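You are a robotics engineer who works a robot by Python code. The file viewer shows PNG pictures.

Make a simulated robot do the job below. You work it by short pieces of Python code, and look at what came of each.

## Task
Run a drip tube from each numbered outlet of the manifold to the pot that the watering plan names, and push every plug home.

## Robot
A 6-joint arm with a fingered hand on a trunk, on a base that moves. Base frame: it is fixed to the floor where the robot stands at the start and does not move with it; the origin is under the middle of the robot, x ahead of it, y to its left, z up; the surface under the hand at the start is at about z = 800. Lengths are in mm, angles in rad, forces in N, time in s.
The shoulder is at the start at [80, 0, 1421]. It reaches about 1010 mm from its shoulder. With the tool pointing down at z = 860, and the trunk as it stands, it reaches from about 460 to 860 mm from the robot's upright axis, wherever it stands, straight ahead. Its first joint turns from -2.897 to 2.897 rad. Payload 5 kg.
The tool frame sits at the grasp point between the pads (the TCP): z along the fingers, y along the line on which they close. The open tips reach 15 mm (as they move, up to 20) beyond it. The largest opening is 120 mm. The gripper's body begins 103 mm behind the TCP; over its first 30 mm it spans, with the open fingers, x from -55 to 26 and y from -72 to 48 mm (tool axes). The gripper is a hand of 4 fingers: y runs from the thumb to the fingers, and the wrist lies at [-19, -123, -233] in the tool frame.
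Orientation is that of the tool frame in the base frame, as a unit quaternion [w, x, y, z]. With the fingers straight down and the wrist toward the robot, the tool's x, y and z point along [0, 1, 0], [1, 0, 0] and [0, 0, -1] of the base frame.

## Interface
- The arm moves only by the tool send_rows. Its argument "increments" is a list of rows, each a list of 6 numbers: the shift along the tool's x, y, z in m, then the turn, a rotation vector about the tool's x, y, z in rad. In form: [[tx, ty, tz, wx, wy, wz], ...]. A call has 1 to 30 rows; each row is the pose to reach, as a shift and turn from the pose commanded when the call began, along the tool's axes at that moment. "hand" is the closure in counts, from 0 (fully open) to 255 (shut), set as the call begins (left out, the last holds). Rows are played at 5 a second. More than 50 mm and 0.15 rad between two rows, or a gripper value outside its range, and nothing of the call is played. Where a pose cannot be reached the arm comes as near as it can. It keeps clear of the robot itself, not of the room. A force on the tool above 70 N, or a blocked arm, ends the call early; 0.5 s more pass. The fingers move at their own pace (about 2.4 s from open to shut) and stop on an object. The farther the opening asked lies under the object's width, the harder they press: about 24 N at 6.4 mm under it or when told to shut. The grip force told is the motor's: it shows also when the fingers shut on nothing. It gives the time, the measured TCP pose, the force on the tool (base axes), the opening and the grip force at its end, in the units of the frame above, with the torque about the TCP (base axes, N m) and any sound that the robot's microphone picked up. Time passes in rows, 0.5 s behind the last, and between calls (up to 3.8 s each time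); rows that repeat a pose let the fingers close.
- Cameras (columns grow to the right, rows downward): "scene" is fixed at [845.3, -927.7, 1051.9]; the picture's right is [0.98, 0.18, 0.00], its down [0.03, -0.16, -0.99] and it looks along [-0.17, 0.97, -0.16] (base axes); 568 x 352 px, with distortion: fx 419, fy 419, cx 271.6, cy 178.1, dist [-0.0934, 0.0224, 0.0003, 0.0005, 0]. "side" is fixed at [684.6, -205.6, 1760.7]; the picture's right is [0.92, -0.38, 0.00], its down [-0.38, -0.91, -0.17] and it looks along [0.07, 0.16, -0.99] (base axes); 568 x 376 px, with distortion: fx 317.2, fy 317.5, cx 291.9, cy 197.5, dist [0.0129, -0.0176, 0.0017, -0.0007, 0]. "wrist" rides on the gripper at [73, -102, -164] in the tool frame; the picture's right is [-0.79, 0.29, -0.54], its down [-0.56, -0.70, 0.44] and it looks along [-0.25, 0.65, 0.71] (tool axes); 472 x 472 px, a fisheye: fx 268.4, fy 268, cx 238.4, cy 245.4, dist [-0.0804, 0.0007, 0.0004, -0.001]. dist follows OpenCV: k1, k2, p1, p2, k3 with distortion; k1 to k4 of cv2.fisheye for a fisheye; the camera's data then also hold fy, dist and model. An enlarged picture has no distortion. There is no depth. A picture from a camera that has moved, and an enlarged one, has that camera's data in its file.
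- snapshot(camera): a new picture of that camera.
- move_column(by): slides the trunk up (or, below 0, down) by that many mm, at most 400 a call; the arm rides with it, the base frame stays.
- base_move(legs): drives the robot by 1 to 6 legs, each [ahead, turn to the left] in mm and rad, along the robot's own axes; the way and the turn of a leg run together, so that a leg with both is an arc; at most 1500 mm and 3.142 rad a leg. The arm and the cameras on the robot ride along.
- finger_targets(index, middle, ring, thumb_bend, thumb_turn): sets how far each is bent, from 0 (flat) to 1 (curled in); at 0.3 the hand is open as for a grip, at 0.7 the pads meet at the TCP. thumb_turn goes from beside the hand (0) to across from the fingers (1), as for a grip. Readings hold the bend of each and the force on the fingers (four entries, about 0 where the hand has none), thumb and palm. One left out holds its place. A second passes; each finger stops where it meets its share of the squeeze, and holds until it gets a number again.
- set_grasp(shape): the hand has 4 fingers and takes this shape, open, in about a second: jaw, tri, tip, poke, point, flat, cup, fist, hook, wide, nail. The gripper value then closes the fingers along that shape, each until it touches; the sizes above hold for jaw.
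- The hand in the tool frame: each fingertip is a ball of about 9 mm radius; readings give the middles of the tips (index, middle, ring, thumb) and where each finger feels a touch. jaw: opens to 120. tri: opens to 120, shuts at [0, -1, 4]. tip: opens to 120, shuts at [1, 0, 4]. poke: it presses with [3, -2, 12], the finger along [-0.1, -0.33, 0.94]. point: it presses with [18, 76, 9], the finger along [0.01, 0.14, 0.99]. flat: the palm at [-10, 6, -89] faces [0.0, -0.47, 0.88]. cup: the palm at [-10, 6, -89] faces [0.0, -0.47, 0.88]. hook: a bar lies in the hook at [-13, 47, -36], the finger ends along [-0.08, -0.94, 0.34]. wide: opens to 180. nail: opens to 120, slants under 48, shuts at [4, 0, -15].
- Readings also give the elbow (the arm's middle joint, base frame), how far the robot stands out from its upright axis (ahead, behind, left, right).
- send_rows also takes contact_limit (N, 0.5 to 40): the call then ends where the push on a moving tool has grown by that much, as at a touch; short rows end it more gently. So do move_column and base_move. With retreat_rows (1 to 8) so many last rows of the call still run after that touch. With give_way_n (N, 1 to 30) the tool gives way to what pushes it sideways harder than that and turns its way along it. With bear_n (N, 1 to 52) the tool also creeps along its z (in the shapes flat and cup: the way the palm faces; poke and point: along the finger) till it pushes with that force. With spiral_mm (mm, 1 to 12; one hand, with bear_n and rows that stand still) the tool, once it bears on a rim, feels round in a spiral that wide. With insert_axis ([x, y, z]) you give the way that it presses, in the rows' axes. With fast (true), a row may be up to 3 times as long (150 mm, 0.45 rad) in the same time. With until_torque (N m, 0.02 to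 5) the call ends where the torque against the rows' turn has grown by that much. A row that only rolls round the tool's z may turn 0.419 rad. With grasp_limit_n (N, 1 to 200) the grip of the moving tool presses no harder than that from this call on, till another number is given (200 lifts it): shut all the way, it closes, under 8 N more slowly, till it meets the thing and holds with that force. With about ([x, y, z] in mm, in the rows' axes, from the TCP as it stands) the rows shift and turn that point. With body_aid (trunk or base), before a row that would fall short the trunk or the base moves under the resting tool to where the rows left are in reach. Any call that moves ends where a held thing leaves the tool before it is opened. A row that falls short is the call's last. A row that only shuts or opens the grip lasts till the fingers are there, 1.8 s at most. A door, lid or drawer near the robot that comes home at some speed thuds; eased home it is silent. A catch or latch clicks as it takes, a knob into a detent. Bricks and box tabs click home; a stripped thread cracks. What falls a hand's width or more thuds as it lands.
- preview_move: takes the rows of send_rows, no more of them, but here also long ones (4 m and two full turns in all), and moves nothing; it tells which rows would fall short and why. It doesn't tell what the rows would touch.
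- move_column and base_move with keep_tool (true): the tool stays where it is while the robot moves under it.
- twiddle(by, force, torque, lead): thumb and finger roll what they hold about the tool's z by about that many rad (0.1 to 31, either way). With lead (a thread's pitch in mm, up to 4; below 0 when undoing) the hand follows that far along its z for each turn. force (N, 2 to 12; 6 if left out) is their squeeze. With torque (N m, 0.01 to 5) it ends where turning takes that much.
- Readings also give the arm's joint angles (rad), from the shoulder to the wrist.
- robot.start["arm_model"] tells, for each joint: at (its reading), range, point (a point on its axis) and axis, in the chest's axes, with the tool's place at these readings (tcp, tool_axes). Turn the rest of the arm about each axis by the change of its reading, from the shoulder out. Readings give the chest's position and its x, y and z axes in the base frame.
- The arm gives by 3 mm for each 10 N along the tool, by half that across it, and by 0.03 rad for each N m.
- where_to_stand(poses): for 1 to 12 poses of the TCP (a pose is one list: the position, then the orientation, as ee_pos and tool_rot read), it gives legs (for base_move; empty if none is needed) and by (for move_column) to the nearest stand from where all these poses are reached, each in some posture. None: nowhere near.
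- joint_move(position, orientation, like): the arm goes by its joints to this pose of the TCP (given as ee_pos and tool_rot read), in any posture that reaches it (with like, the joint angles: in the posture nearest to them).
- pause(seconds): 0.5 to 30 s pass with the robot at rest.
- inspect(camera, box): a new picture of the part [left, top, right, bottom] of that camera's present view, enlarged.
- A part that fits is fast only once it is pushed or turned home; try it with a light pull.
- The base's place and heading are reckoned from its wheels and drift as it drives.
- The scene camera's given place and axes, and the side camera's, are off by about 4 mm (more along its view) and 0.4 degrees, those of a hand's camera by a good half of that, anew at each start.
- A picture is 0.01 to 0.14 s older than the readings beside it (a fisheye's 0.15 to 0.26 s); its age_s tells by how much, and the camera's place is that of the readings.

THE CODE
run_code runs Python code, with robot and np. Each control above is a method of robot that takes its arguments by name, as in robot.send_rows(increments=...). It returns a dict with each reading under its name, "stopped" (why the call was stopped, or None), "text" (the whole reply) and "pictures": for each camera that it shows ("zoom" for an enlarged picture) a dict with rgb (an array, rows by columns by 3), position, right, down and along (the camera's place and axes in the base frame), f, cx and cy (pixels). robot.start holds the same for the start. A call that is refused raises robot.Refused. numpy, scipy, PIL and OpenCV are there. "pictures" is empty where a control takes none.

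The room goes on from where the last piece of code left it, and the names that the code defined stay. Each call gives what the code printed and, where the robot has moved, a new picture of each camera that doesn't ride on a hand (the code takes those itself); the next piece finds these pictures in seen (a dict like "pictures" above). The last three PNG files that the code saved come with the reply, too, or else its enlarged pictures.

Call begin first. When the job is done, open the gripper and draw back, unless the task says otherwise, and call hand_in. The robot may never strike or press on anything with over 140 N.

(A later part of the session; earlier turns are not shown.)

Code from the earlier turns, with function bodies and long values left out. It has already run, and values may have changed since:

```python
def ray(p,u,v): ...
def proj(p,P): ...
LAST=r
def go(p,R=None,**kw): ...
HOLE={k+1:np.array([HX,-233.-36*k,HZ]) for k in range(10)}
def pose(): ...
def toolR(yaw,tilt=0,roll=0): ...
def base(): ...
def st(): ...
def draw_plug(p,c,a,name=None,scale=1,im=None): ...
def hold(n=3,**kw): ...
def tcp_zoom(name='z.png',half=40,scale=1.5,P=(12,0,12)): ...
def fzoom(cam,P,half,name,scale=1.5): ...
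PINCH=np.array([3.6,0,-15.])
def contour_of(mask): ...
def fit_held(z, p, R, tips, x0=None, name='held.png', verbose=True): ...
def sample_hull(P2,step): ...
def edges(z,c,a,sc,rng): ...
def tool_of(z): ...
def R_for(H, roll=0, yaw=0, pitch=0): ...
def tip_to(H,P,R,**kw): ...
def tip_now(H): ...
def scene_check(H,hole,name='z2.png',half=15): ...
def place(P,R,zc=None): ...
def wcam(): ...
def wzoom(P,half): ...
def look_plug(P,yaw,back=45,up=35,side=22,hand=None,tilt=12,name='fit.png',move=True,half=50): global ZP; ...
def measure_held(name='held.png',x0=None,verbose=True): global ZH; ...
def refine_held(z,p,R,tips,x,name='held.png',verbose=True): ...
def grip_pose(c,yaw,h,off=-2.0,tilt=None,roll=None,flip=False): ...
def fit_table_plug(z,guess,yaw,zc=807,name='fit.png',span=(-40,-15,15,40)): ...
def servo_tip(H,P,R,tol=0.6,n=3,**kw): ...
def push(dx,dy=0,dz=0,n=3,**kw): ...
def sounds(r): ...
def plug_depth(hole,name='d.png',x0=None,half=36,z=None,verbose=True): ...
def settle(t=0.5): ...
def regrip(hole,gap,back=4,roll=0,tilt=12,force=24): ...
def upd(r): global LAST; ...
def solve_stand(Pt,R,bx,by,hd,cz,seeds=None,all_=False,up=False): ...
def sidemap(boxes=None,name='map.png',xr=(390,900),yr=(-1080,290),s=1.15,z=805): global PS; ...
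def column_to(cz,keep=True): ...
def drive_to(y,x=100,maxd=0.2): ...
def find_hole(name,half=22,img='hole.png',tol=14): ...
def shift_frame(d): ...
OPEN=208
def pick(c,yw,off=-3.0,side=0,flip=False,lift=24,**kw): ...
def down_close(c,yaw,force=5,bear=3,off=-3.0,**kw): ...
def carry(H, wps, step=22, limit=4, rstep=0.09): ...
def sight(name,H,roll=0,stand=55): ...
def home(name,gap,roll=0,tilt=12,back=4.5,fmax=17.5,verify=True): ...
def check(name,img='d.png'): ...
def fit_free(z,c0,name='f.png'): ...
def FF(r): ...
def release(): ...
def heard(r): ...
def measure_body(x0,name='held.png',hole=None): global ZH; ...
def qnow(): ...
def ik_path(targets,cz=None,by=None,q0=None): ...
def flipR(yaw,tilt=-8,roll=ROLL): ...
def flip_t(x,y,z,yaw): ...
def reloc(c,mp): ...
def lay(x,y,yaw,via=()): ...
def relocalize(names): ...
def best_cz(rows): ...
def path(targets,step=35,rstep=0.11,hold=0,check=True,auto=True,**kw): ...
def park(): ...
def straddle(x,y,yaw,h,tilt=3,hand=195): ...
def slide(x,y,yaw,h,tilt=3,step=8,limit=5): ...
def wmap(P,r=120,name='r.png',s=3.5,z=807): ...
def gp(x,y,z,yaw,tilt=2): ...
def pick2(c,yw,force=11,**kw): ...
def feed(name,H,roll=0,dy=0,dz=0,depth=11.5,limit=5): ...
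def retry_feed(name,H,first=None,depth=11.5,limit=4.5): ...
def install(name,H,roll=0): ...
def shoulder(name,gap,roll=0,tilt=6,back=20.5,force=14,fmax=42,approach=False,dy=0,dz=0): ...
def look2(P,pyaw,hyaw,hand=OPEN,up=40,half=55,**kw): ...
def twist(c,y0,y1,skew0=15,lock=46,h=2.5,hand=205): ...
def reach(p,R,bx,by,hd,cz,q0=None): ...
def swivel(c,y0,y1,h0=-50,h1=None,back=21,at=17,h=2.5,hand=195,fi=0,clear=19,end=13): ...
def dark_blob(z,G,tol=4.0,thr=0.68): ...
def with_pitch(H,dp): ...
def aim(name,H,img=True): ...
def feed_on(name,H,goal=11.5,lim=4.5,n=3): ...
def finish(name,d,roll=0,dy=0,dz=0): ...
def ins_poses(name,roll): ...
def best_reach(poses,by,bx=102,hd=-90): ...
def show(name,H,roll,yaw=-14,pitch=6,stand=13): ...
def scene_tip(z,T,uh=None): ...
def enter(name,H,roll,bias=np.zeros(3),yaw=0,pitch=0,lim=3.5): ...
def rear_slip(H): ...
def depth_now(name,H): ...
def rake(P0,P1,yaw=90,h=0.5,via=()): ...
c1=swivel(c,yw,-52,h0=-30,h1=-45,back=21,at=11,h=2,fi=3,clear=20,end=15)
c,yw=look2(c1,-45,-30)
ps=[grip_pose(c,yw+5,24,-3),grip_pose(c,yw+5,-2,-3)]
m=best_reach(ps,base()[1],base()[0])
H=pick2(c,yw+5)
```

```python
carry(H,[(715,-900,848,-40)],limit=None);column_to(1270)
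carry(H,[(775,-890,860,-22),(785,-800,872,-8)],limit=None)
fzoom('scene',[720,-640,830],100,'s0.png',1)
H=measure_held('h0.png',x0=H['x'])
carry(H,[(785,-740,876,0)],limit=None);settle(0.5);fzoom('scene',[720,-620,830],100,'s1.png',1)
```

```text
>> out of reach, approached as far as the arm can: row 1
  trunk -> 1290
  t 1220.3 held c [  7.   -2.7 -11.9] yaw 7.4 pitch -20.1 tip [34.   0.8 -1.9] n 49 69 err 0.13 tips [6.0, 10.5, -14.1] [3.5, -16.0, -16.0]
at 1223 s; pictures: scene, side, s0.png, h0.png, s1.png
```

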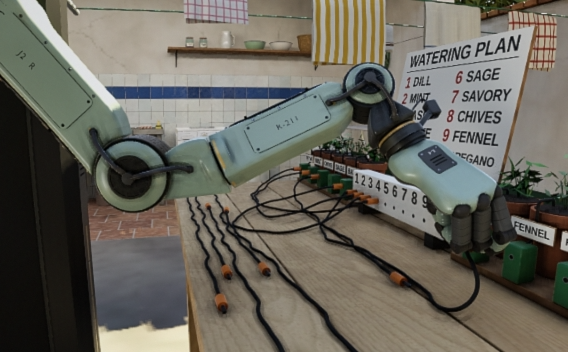

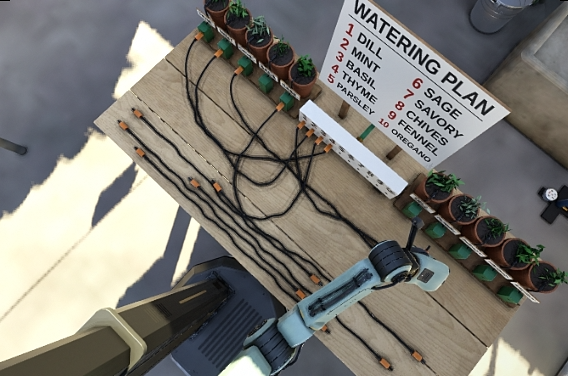

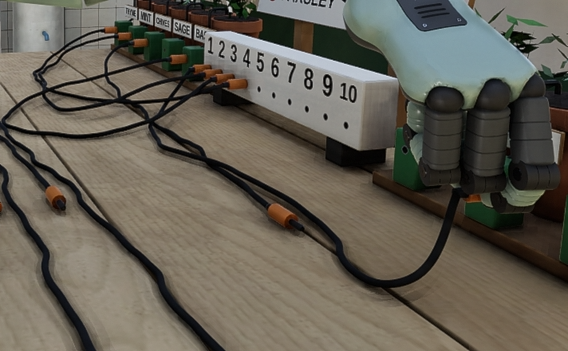

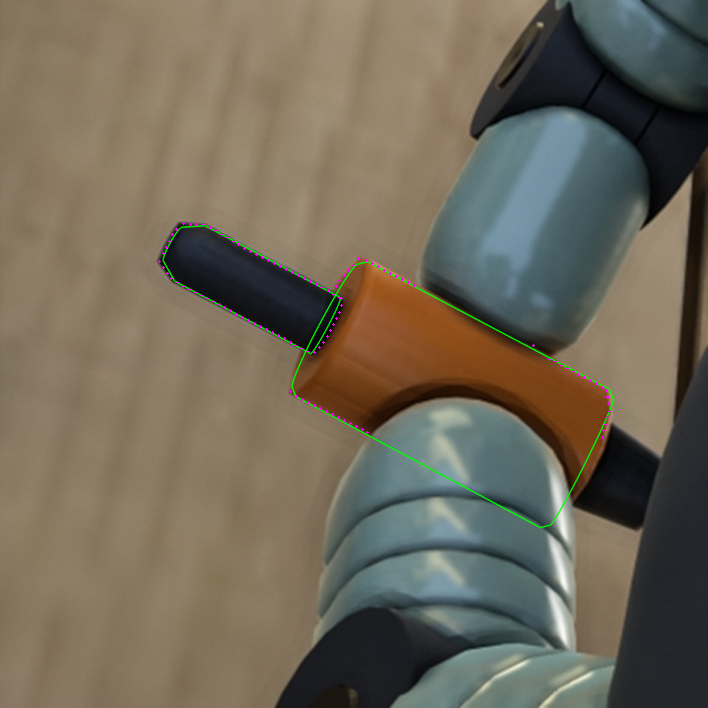

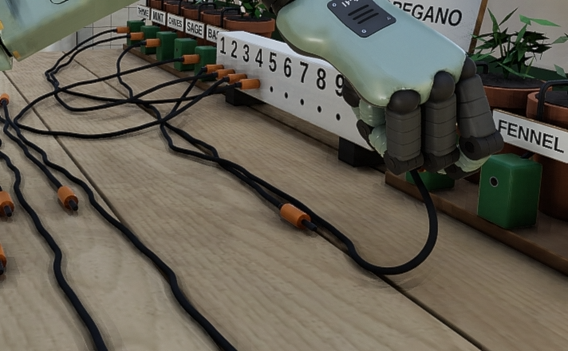

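```python
def measure_held(name='held.png',x0=None,verbose=True):
    p,R=pose();z=wzoom(p+R@np.array([16,-2,-11.]),42)
    global ZH;ZH=z
    p2,R2=tool_of(z);tips=LAST['fingertips']
    if x0 is None: x0=fit_held(z,p2,R2,tips,None,None,False)['x']
    C=[refine_held(z,p2,R2,tips,x0,None,False)]
    if C[0]['err']>0.09 or len(C[0]['ep'])<50:
        if C[0]['err']>0.2 or len(C[0]['ep'])<50: C.append(refine_held(z,p2,R2,tips,fit_held(z,p2,R2,tips,x0,None,False)['x'],None,False))
        b=min(C,key=lambda h:h['err']+(0.3 if len(h['ep'])<50 else 0));cam=R2.T@(z['position']-p2)
        d=b['tip']-cam;d/=np.linalg.norm(d)
        for s in (-7,-3.5,3.5,7):   # slide the tip along the camera's ray
            a=b['tip']+d*s-b['c'];a/=np.linalg.norm(a)
            C.append(refine_held(z,p2,R2,tips,np.r_[b['c'],np.degrees(np.arctan2(a[1],a[0])),np.degrees(-np.arcsin(a[2]))],None,False))
    nm=max(len(h['ep']) for h in C)
    H=min(C,key=lambda h:h['err']+(0.3 if len(h['ep'])<0.75*nm else 0));H=refine_held(z,p2,R2,tips,H['x'],name,False)
    if verbose: print('  t %.1f held c'%LAST['time'],H['c'],'yaw %.1f pitch %.1f'%tuple(H['x'][3:]),'tip',H['tip'],'n',len(H['eb']),len(H['ep']),'err %.2f'%H['err'],[(round(h['x'][4]),round(h['err'],2)) for h in C])
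    return H
H=measure_held('h0.png',x0=H['x'])
carry(H,[(745,-840,900,-15),(700,-860,930,-30)],limit=None);column_to(1400)
carry(H,[(630,-850,935,-40),(580,-820,925,-40)],limit=None);settle(0.5)
H=measure_held('h0.png',x0=H['x'])
```

```text
t 1222.7 held c [  7.   -2.3 -11.1] yaw -0.5 pitch -7.6 tip [35.7 -2.5 -7.3] n 53 71 err 0.09 [(-19, 0.16), (-8, 0.09), (-8, 0.09), (-19, 0.15), (-20, 0.15)]
  trunk -> 1470
  t 1231.5 held c [  6.7  -2.1 -10.4] yaw -0.6 pitch -7.4 tip [35.5 -2.4 -6.7] n 40 70 err 0.16 [(-7, 0.16), (-7, 0.16), (-7, 0.16), (-7, 0.16), (-22, 0.19)]
at 1232 s; pictures: scene, side, h0.png
```

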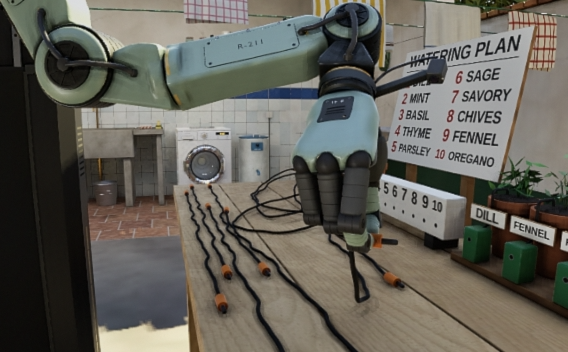

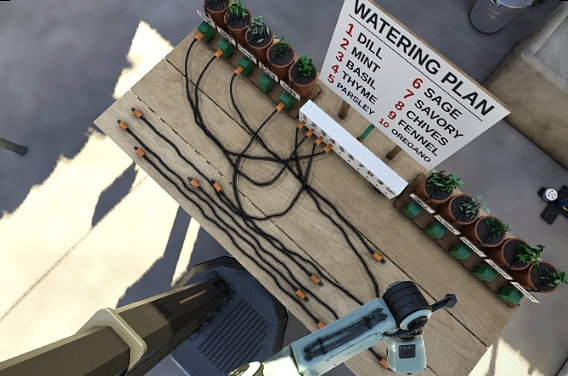

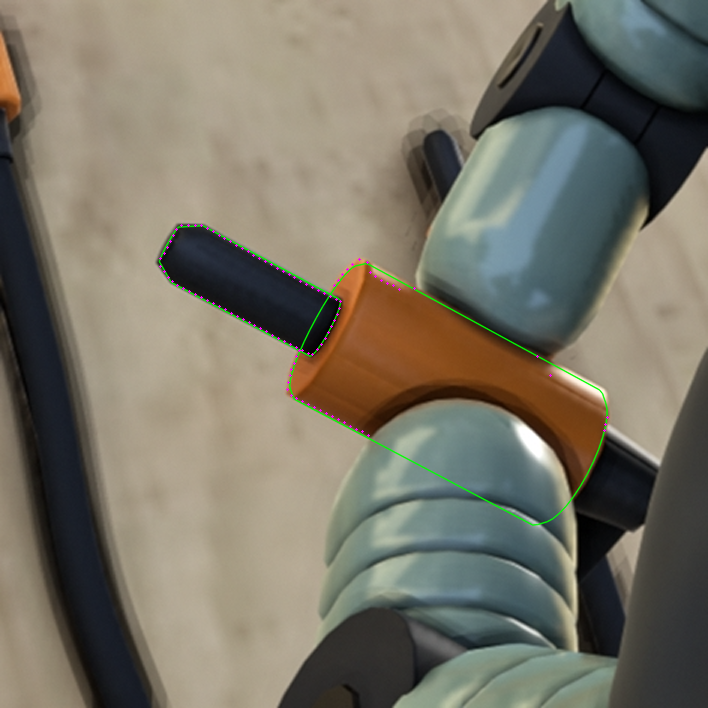

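```python
carry(H,[(590,-790,880,-35)],limit=None);column_to(1350)
carry(H,[(630,-750,858,-15),(700,-715,856,0)],limit=None);column_to(1255)
carry(H,[(765,-655,858,0)],limit=None);settle(0.5)
H=measure_held('h0.png',x0=H['x']);fzoom('scene',[700,-620,830],100,'s1.png',1)
```

```text
>> out of reach, approached as far as the arm can: row 1
  t 1243.4 held c [  6.9  -2.1 -10.4] yaw -1.5 pitch -7.2 tip [35.6 -2.9 -6.8] n 55 71 err 0.08 [(-7, 0.08)]
at 1243 s; pictures: scene, side, h0.png, s1.png
```

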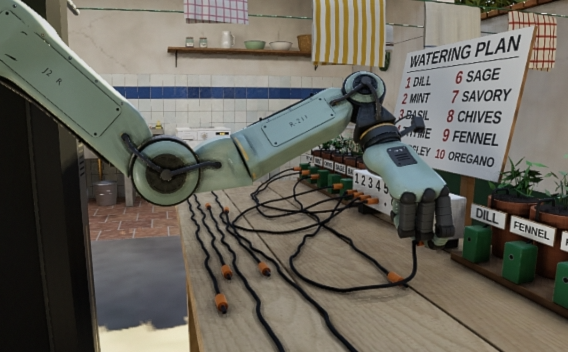

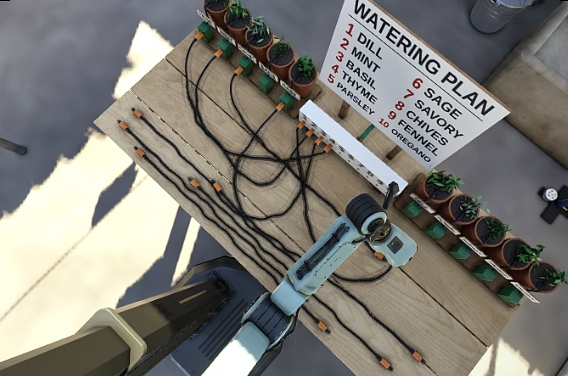

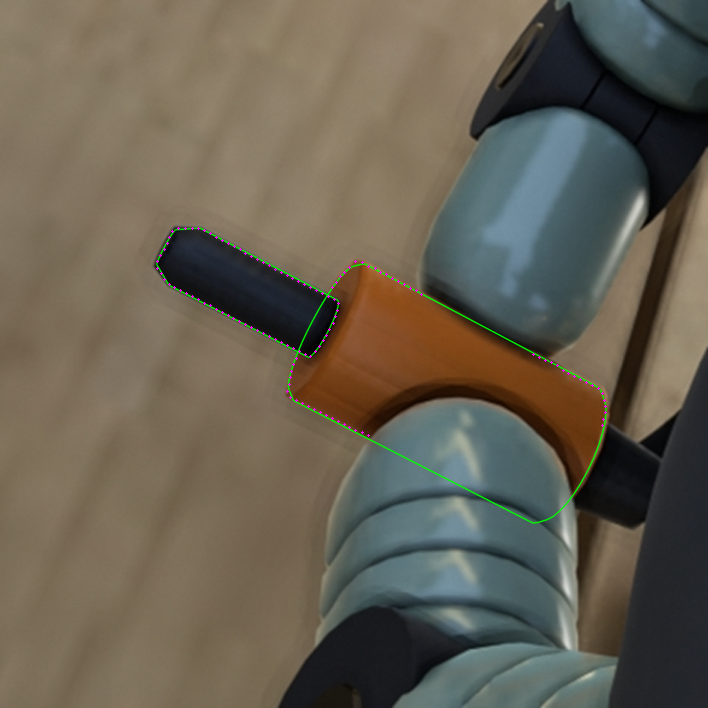

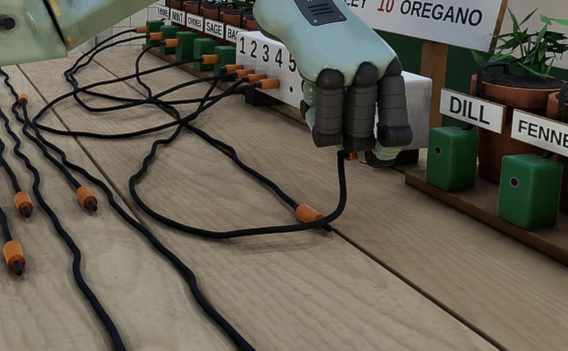

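```python
H=sight('DILL',H,roll=0)
H,e,em=show('DILL',H,0,yaw=-30,pitch=8,stand=14)
```

```text
hole DILL [ 0.4 -1.4  0. ] size 7.1 ray [0.34, -0.47, -0.81]
  t 1244.9 held c [  6.8  -2.1 -10.4] yaw -1.6 pitch -7.8 tip [35.5 -2.9 -6.4] n 54 70 err 0.08 [(-8, 0.08)]
  aim: model [-12.4  -0.6  -1.4] seen [-12.4  -0.6  -1.5] found [False, True, False]
at 1248 s; pictures: scene, side, hole.png, h0.png, aim.png
```

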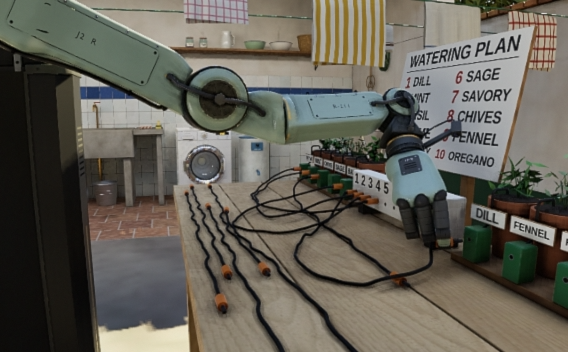

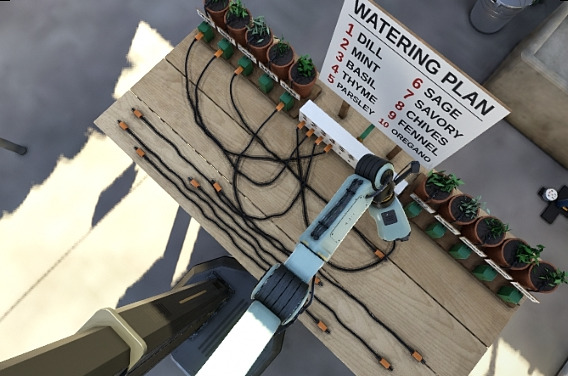

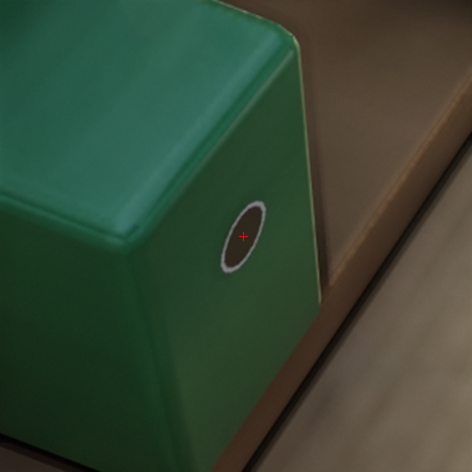

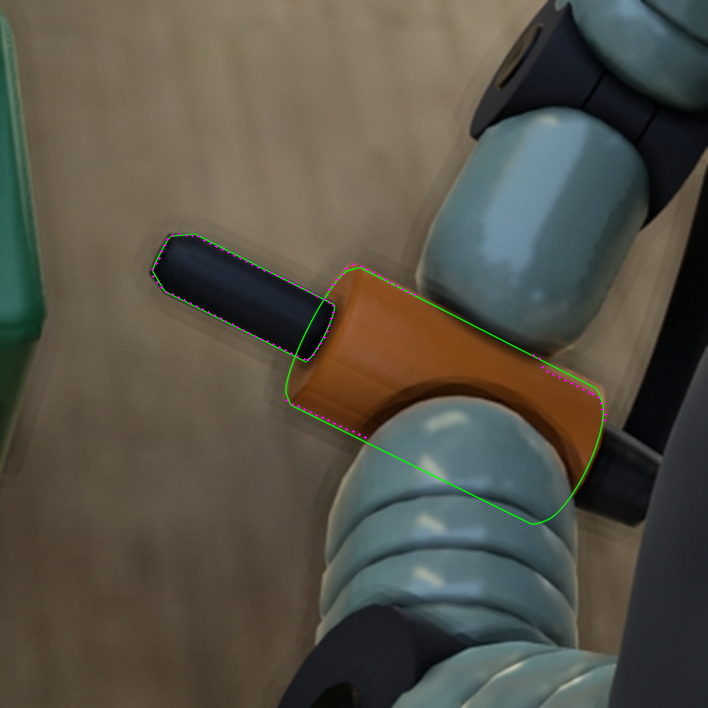

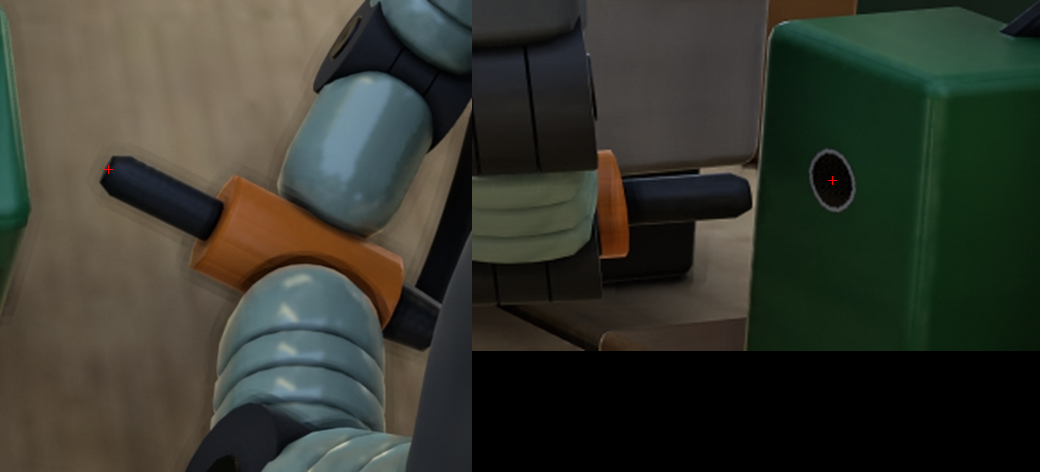

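```python
z=fzoom('scene',HOLE['DILL']-[14,0,0],16,None);p,R=pose();c_,a_=p+R@H['c'],R@H['a']
uh=dark_blob(z,HOLE['DILL']);print(uh,proj(z,HOLE['DILL']),a_,H['x'])
oh,dh=ray(z,*uh);e_=HOLE['DILL']-oh;sh=e_-dh*(e_@dh);print(sh)
draw_plug(z,c_-sh,a_,'s1.png',2);st()
```

```text
[372.1 179.8] [[371.2 176.9]] [ 0.9 -0.5  0.1] [ 6.8 -2.2 -9.9 -2.  -7.8]
[-0.   0.2  0.4]
t 1248 tcp [ 811.7 -631.4  833. ] yaw -30.9 tilt 16.2 F [ 0.5 -0.  -0.4] open 5.8 gf 10.7 q [-1.64, 1.0, 0.63, -0.68, -1.78, 2.18] base 100 -455 -90.1 cz 1258.0
at 1248 s; pictures: s1.png
```

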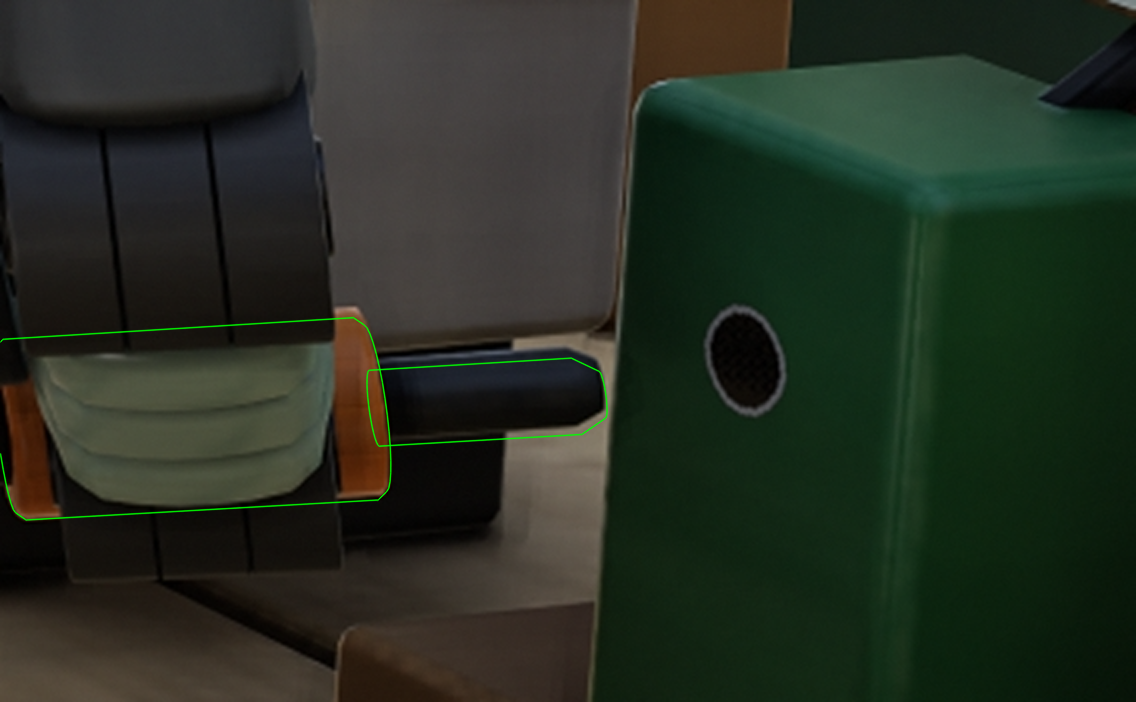

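```python
def enter(name,H,roll,bias=np.zeros(3),yaw=0,pitch=0,lim=3.5):
    G=HOLE[name];R=R_for(H,roll,yaw,pitch);bias=np.array(bias,float)
    r=tip_to(H,G-[14,0,0]-bias,R,step=8,rstep=0.07,contact_limit=4);settle(0.5)
    H2=measure_held('h0.png',x0=H['x']);em=tip_now(H2)-G;e=em+bias
    sh=tip_now(H2)-tip_now(H);er=tip_now(H)-G+bias;cor=-(sh+0.5*er)
    print('  before: tip',e,'shift',sh,'cor',cor[1:])
    r=push(-e[0]-4,cor[1],cor[2],n=3,contact_limit=4)
    r=push(15,n=12,contact_limit=lim);print('  stopped' if r['stopped'] else '  free');settle(0.5)
    return H2,depth_now(name,H2)
H,d=enter('DILL',H,0,bias=(0,0,0.7))
```

```text
t 1250.7 held c [  7.   -2.2 -10.1] yaw -2.2 pitch -7.5 tip [35.7 -3.3 -6.3] n 45 71 err 0.08 [(-8, 0.08)]
  before: tip [-15.   -0.8  -0. ] shift [0.1 0.1 0.4] cor [ 0.3 -0.2]
  stopped
  depth by pose [ 6.1  0.5 -0.5] slip 0.2 F [-1.9 -0.4 -0.1]
at 1255 s; pictures: scene, side, h0.png
```

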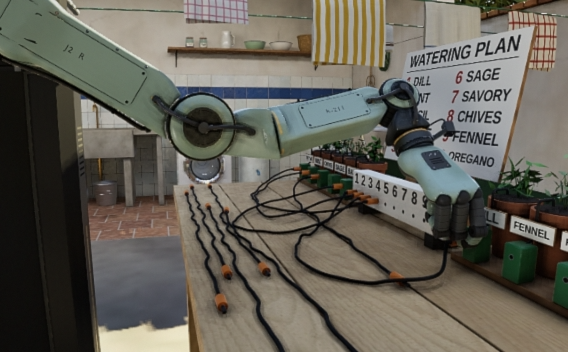

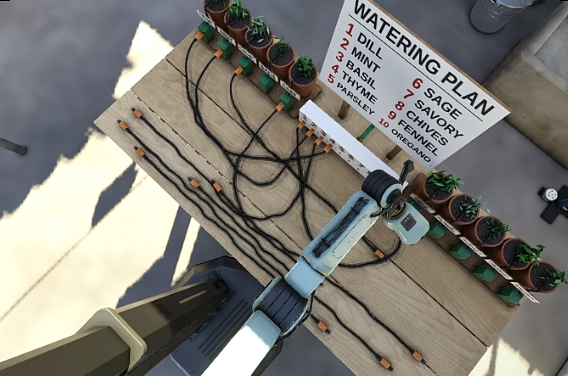

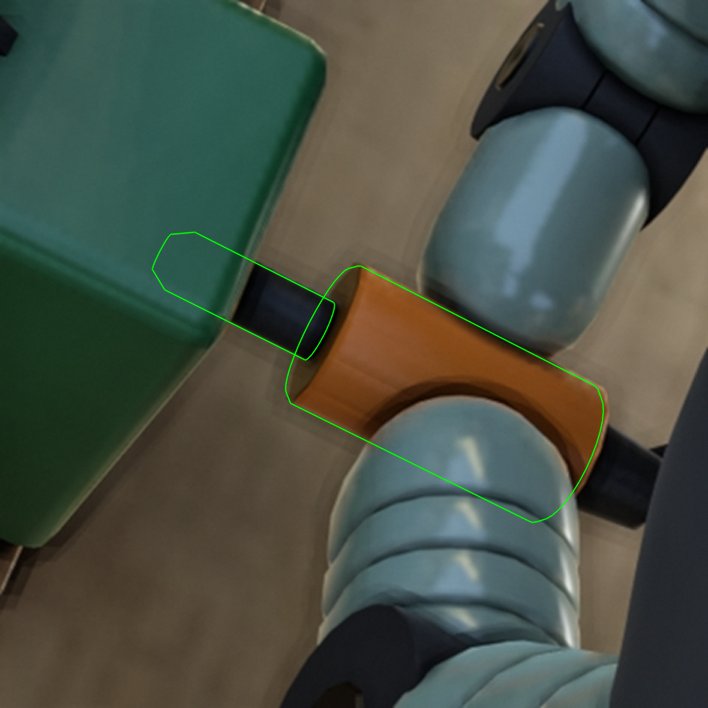

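```python
def deeper(name,H,d,goal=10.5,lim=3.5):
    if d<8.5:
        r=push(goal-d+1,n=6,contact_limit=lim);settle(0.5);d=depth_now(name,H)
    return d
d=deeper('DILL',H,d)
if d>6.5: finish('DILL',d,0)
```

```text
depth by pose [11.8  0.7 -0.4] slip 0.6 F [-4.4 -1.2 -0.4]
  regrip open 0.0 at [-0.8  0.  -0.1] F [-0.6 -0.2  0.1]
  >> heard: snap
   ff [12.3, 0.0, 0.0, 0.0, 10.5, 0.0] [5.3, 8.0, -14.2] [0.6, -13.2, -17.6] [[6.1, 2.2, -14.2], None, None, [3.0, -6.1, -15.5]] F [-8.9 -0.9 -0.3]
  push 1.7:4 3.0:8 3.4:9 4.0:11 7.6:9* 7.4:12 7.7:16 lat [0.3 1.1] snap True
gap -0.8 [ 1.  -0.2  1.6  1.4]
DONE ['1', 'MINT', 'THYME', 2, 'CHIVES', 'BASIL', 3, 4, 'DILL']
at 1276 s; pictures: scene, side, h0.png, d.png
```

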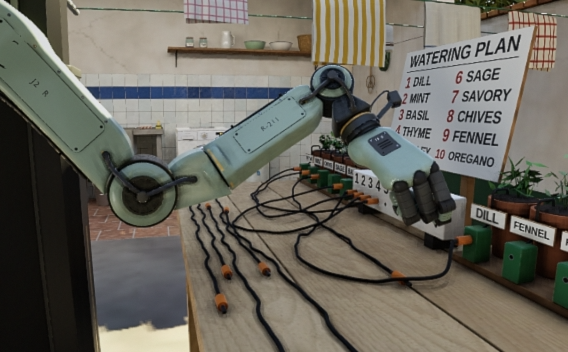

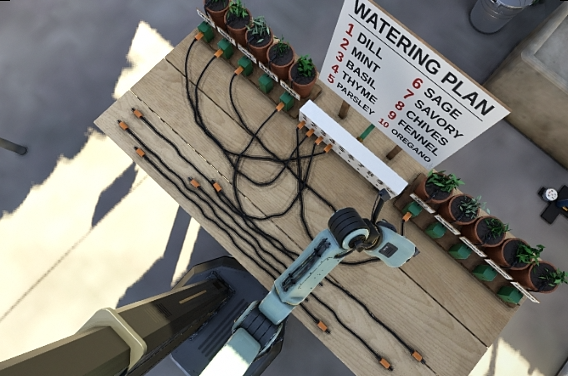

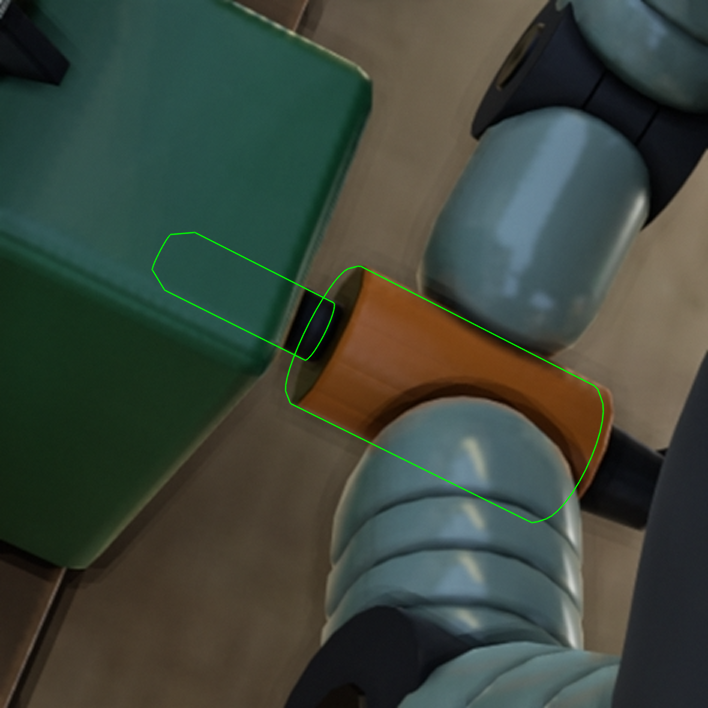

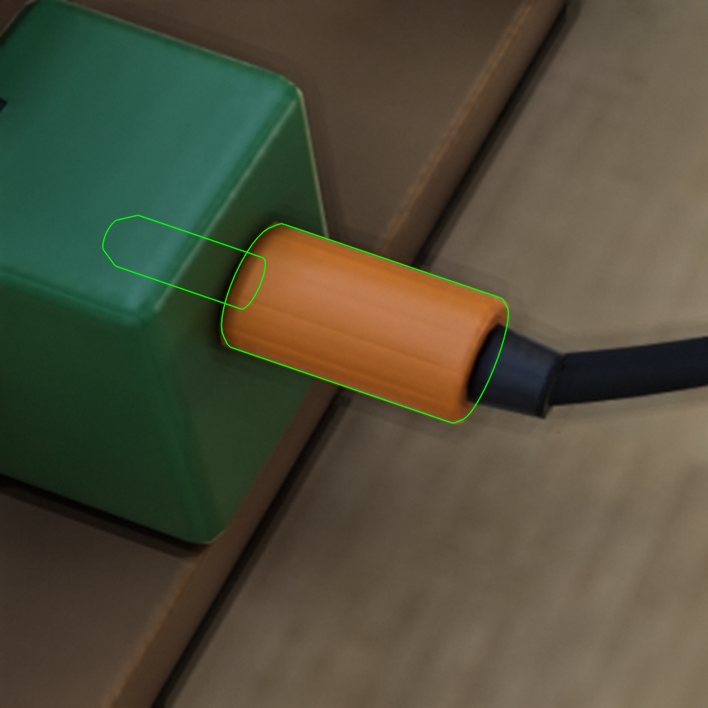

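```python
park();M=sidemap()
```

```text
[(719, -661, 92, 279), (572, -921, 91, 288), (533, -168, 81, 264), (532, -571, 92, 275), (530, 187, 90, 309), (496, -865, 89, 286), (494, -109, 94, 278), (472, 190, 90, 313), (473, -569, 92, 280), (450, -673, 89, 274), (448, 85, 90, 307)]
at 1281 s; pictures: scene, side, map.png
```

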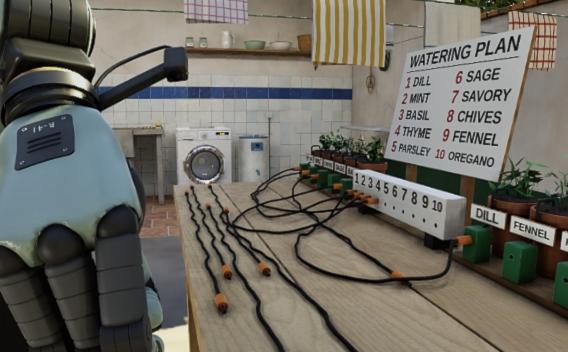

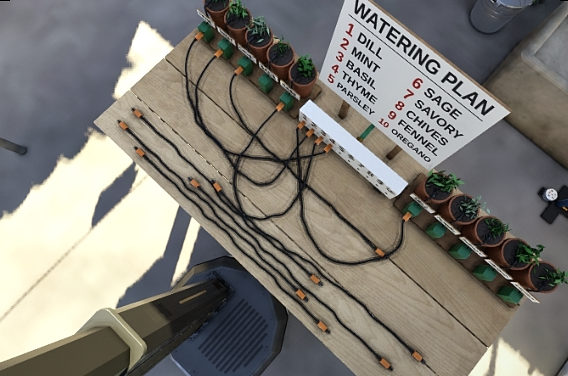

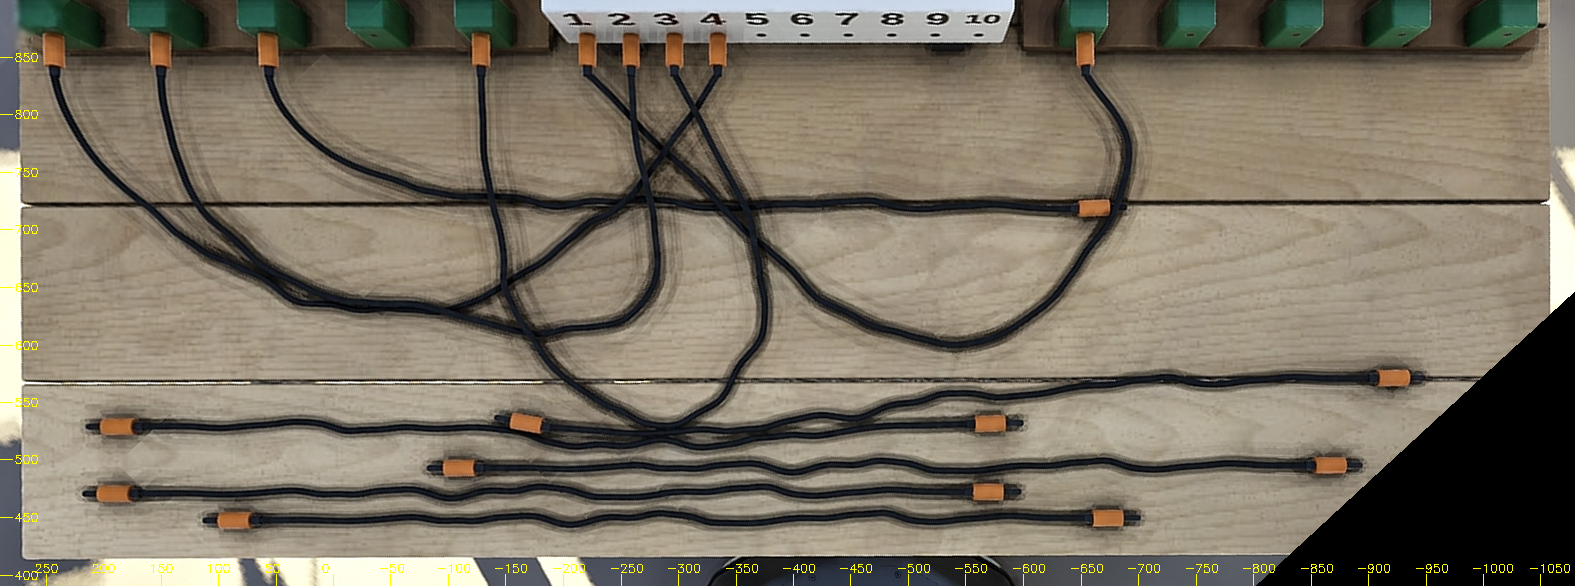

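```python
print('q now',qnow())
q0=np.array([-1.0,0.5,0,1.6,0,-1.3,0.2])
def pv_ok(poses):
    out=[]
    for by in (-260,-200,-140,-80,-20,40,100,160):
        out.append((by,)+max(((min(reach(p,R,100,by,-90,cz,q0)[0] for p,R in poses),cz) for cz in range(1170,1480,60))))
    return [(a,float(b),c) for a,b,c in out]
print('pick',pv_ok([grip_pose([540,-168],82,0,-3),grip_pose([540,-168],82,24,-3)]))
print('pick60',pv_ok([grip_pose([550,-168],60,0,-3)]))
R=toolR(90,0);print('rake',pv_ok([(np.array([495,-110,809])-R@[18,80,-2],R)]))
R=toolR(20,0);print('rake20',pv_ok([(np.array([495,-110,809])-R@[18,80,-2],R)]))
print('ins5',pv_ok(ins_poses(5,24)))
```

```text
q now [-0.6  0.1  0.   2.3 -0.2 -1.7  0.6]
pick [(-260, 0.82, 1470), (-200, 0.77, 1470), (-140, 0.75, 1470), (-80, 0.76, 1470), (-20, 0.79, 1470), (40, 0.84, 1470), (100, 0.92, 1470), (160, 0.88, 1470)]
pick60 [(-260, 0.74, 1470), (-200, 0.89, 1470), (-140, 0.86, 1470), (-80, 0.84, 1470), (-20, 0.85, 1470), (40, 0.88, 1470), (100, 0.94, 1470), (160, 1.03, 1470)]
rake [(-260, 0.51, 1470), (-200, 0.63, 1470), (-140, 0.58, 1470), (-80, 0.56, 1470), (-20, 0.57, 1470), (40, 0.6, 1470), (100, 0.66, 1470), (160, 0.75, 1470)]
rake20 [(-260, 0.13, 1470), (-200, 0.13, 1470), (-140, 0.15, 1470), (-80, 0.21, 1470), (-20, 0.29, 1470), (40, 0.39, 1470), (100, 0.51, 1470), (160, 0.63, 1470)]
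ins5 [(-260, 0.29, 1350), (-200, 0.33, 1290), (-140, 0.35, 1290), (-80, 0.33, 1230), (-20, 0.17, 1170), (40, -1.0, 1470), (100, -1.0, 1470), (160, -1.0, 1470)]
at 1281 s; pictures: none, as the robot has not moved
```

```python
drive_to(-160)
path([(np.array([600,-480,900.]),toolR(25,15)),(HOLE[6]+[-85,0,40],toolR(0,25))],step=45,rstep=0.13);settle(0.7)
relocalize([5,7])
go([660,-330,900.],toolR(25,15));column_to(1420)
c,yw=look2((533,-168),81,75,up=50)
wmap((545,-190),r=100,s=3.5,z=805)
```

```text
base [  97.8 -167.6  -89.8]
  hole 5 [-2.  -1.8  0. ] size 8.1 ray [0.35, -0.28, -0.89]
  hole 7 [-1.7 -1.8  0. ] size 7.5 ray [0.31, -0.51, -0.8]
  dth 0.00 deg base [  99.8 -165.9  -89.8]
plug [ 531.5 -170.4  807. ] yaw 80.4 err 0.21
at 1294 s; pictures: scene, side, fit.png, r.png
```

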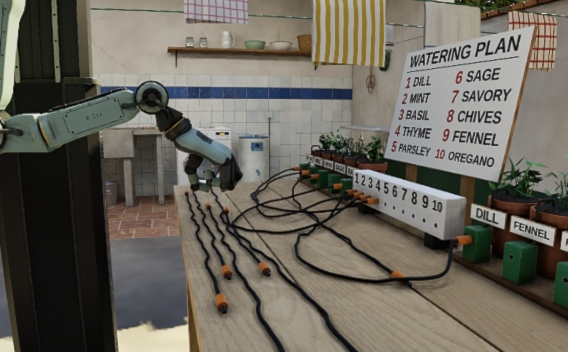

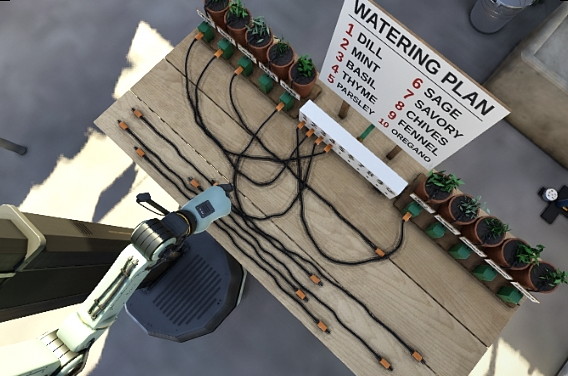

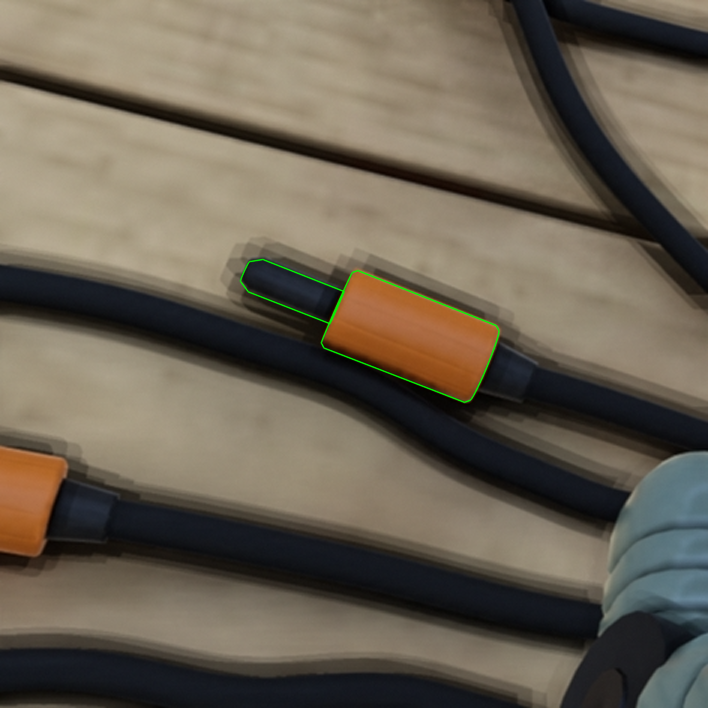

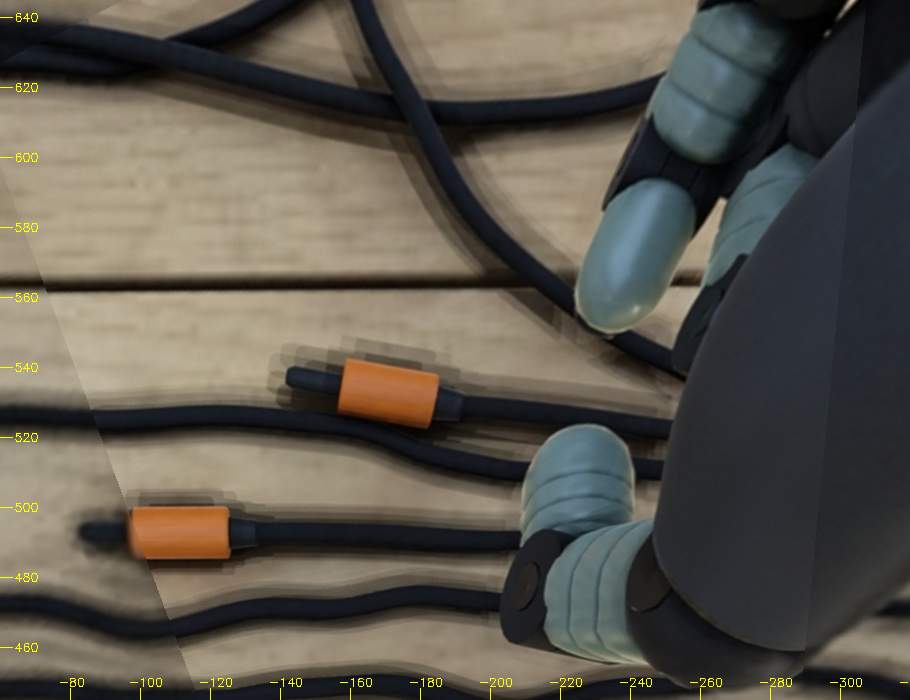

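```python
def drag(c,yaw,pts,hand=226,bear=2.0,tilt=5,hyaw=None):
    hy=yaw if hyaw is None else hyaw
    path([grip_pose(c,hy,40,0,tilt=tilt,roll=0)],step=35,rstep=0.12,hand=hand);go(*grip_pose(c,hy,20,0,tilt=tilt,roll=0),step=10)
    r=go(*grip_pose(c,hy,2,0,tilt=tilt,roll=0),step=1.2,contact_limit=2.0);h=(pose()[0]+pose()[1]@PINCH)[2]-810.5;print('  on plug at h %.1f'%h,r.get('touch'),FF(r))
    r=hold(3,bear_n=bear);h=(pose()[0]+pose()[1]@PINCH)[2]-810.5;print('  bearing h %.1f'%h,r['finger forces'])
    tcp_zoom('z0.png',P=(8,0,-8),half=45)
    r=path([grip_pose(P[:2],P[2]+hy-yaw,h,0,tilt=tilt,roll=0) for P in pts],step=5,rstep=0.04,bear_n=bear);print('  dragged',FF(r),r['stopped'],r['finger forces'])
    settle(0.5);tcp_zoom('z1.png',P=(8,0,-8),half=45)
    p,R=pose();go(p+[0,0,8],R,step=3);go(p+[0,0,35],R,step=14,hand=OPEN)
drag(c,yw,[(540,-135,75),(570,-85,70)])
c,yw=look2((570,-85),70,70,up=50)
```

```text
on plug at h 3.4 None [ 0.4 -0.1  1.3]
  bearing h 3.6 [0.0, 0.0, 0.1, 0.0, 0.0, 0.0]
  dragged [ 0.1 -0.3  2.2] None [0.1, 0.0, 0.0, 0.1, 0.0, 0.1]
Traceback (most recent call last):
  File "code141", line 11, in <module>
    c,yw=look2((570,-85),70,70,up=50)
         ~~~~~^^^^^^^^^^^^^^^^^^^^^^^
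  File "code89", line 7, in look2
    c,yw,e=look_plug(P,pyaw,move=False,half=half);print('plug',c,'yaw %.1f err %.2f'%(yw,e));return c,yw
           ~~~~~~~~~^^^^^^^^^^^^^^^^^^^^^^^^^^^^^
  File "code33", line 13, in look_plug
    c,yw,e=fit_table_plug(z,P,yaw,name=name)
           ~~~~~~~~~~~~~~^^^^^^^^^^^^^^^^^^^
  File "code35", line 8, in fit_table_plug
    if not c: save(z,name or 'fit.png');raise RuntimeError('no plug seen')
                                        ^^^^^^^^^^^^^^^^^^^^^^^^^^^^^^^^^^
RuntimeError: no plug seen
at 1308 s; pictures: scene, side, z0.png, z1.png, fit.png
```

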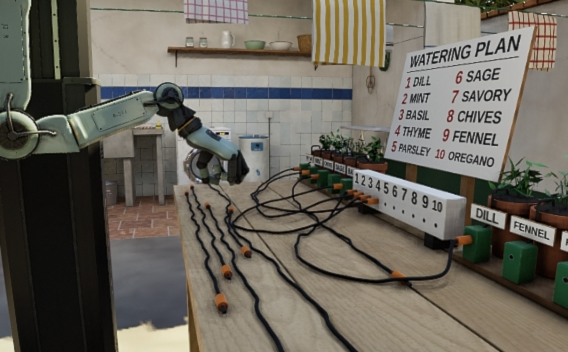

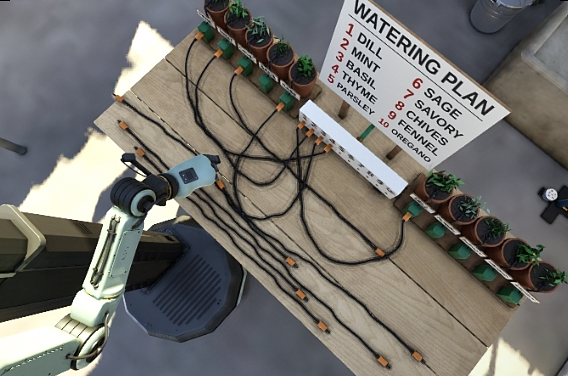

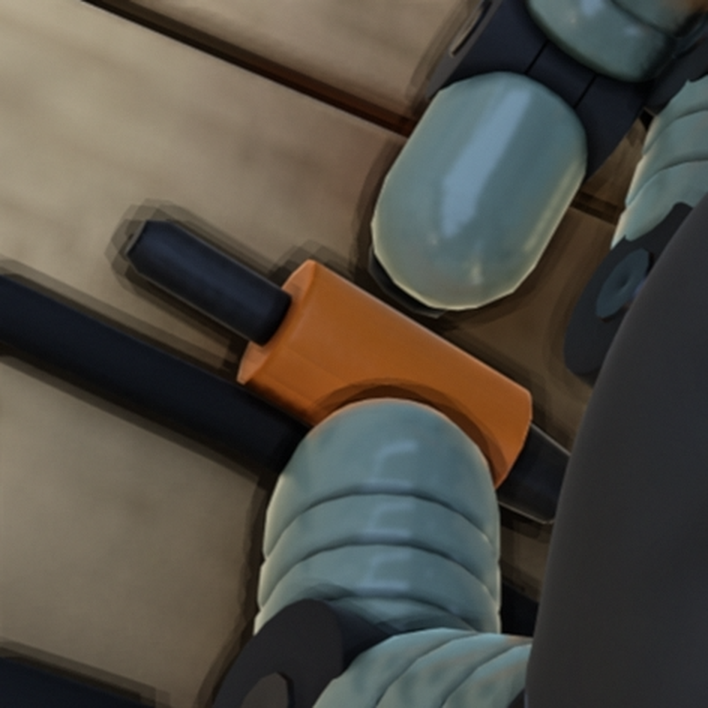

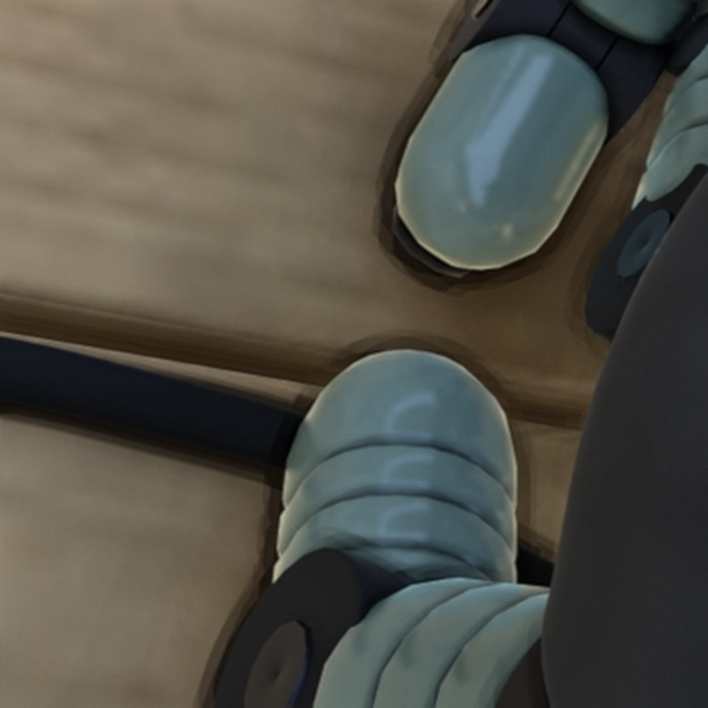

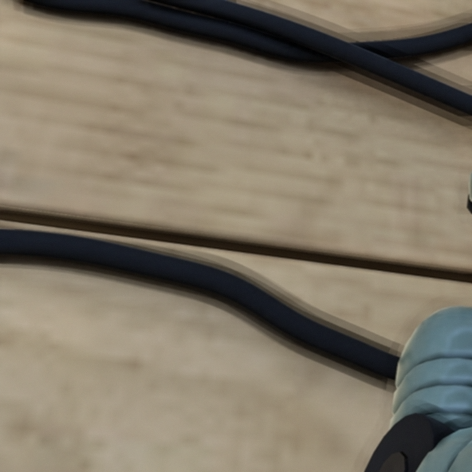

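```python
park();M=sidemap(yr=(-1060,330));fzoom('side',[530,250,805],40,'s1.png',1)
```

```text
[(719, -661, 92, 279), (572, -921, 90, 281), (546, -170, 79, 289), (525, 270, 96, 314), (520, -484, 92, 290), (496, -857, 89, 282), (492, -101, 90, 306), (473, -569, 89, 267), (472, 190, 90, 313), (451, -673, 86, 269), (448, 85, 90, 315)]
at 1315 s; pictures: scene, side, map.png, s1.png
```

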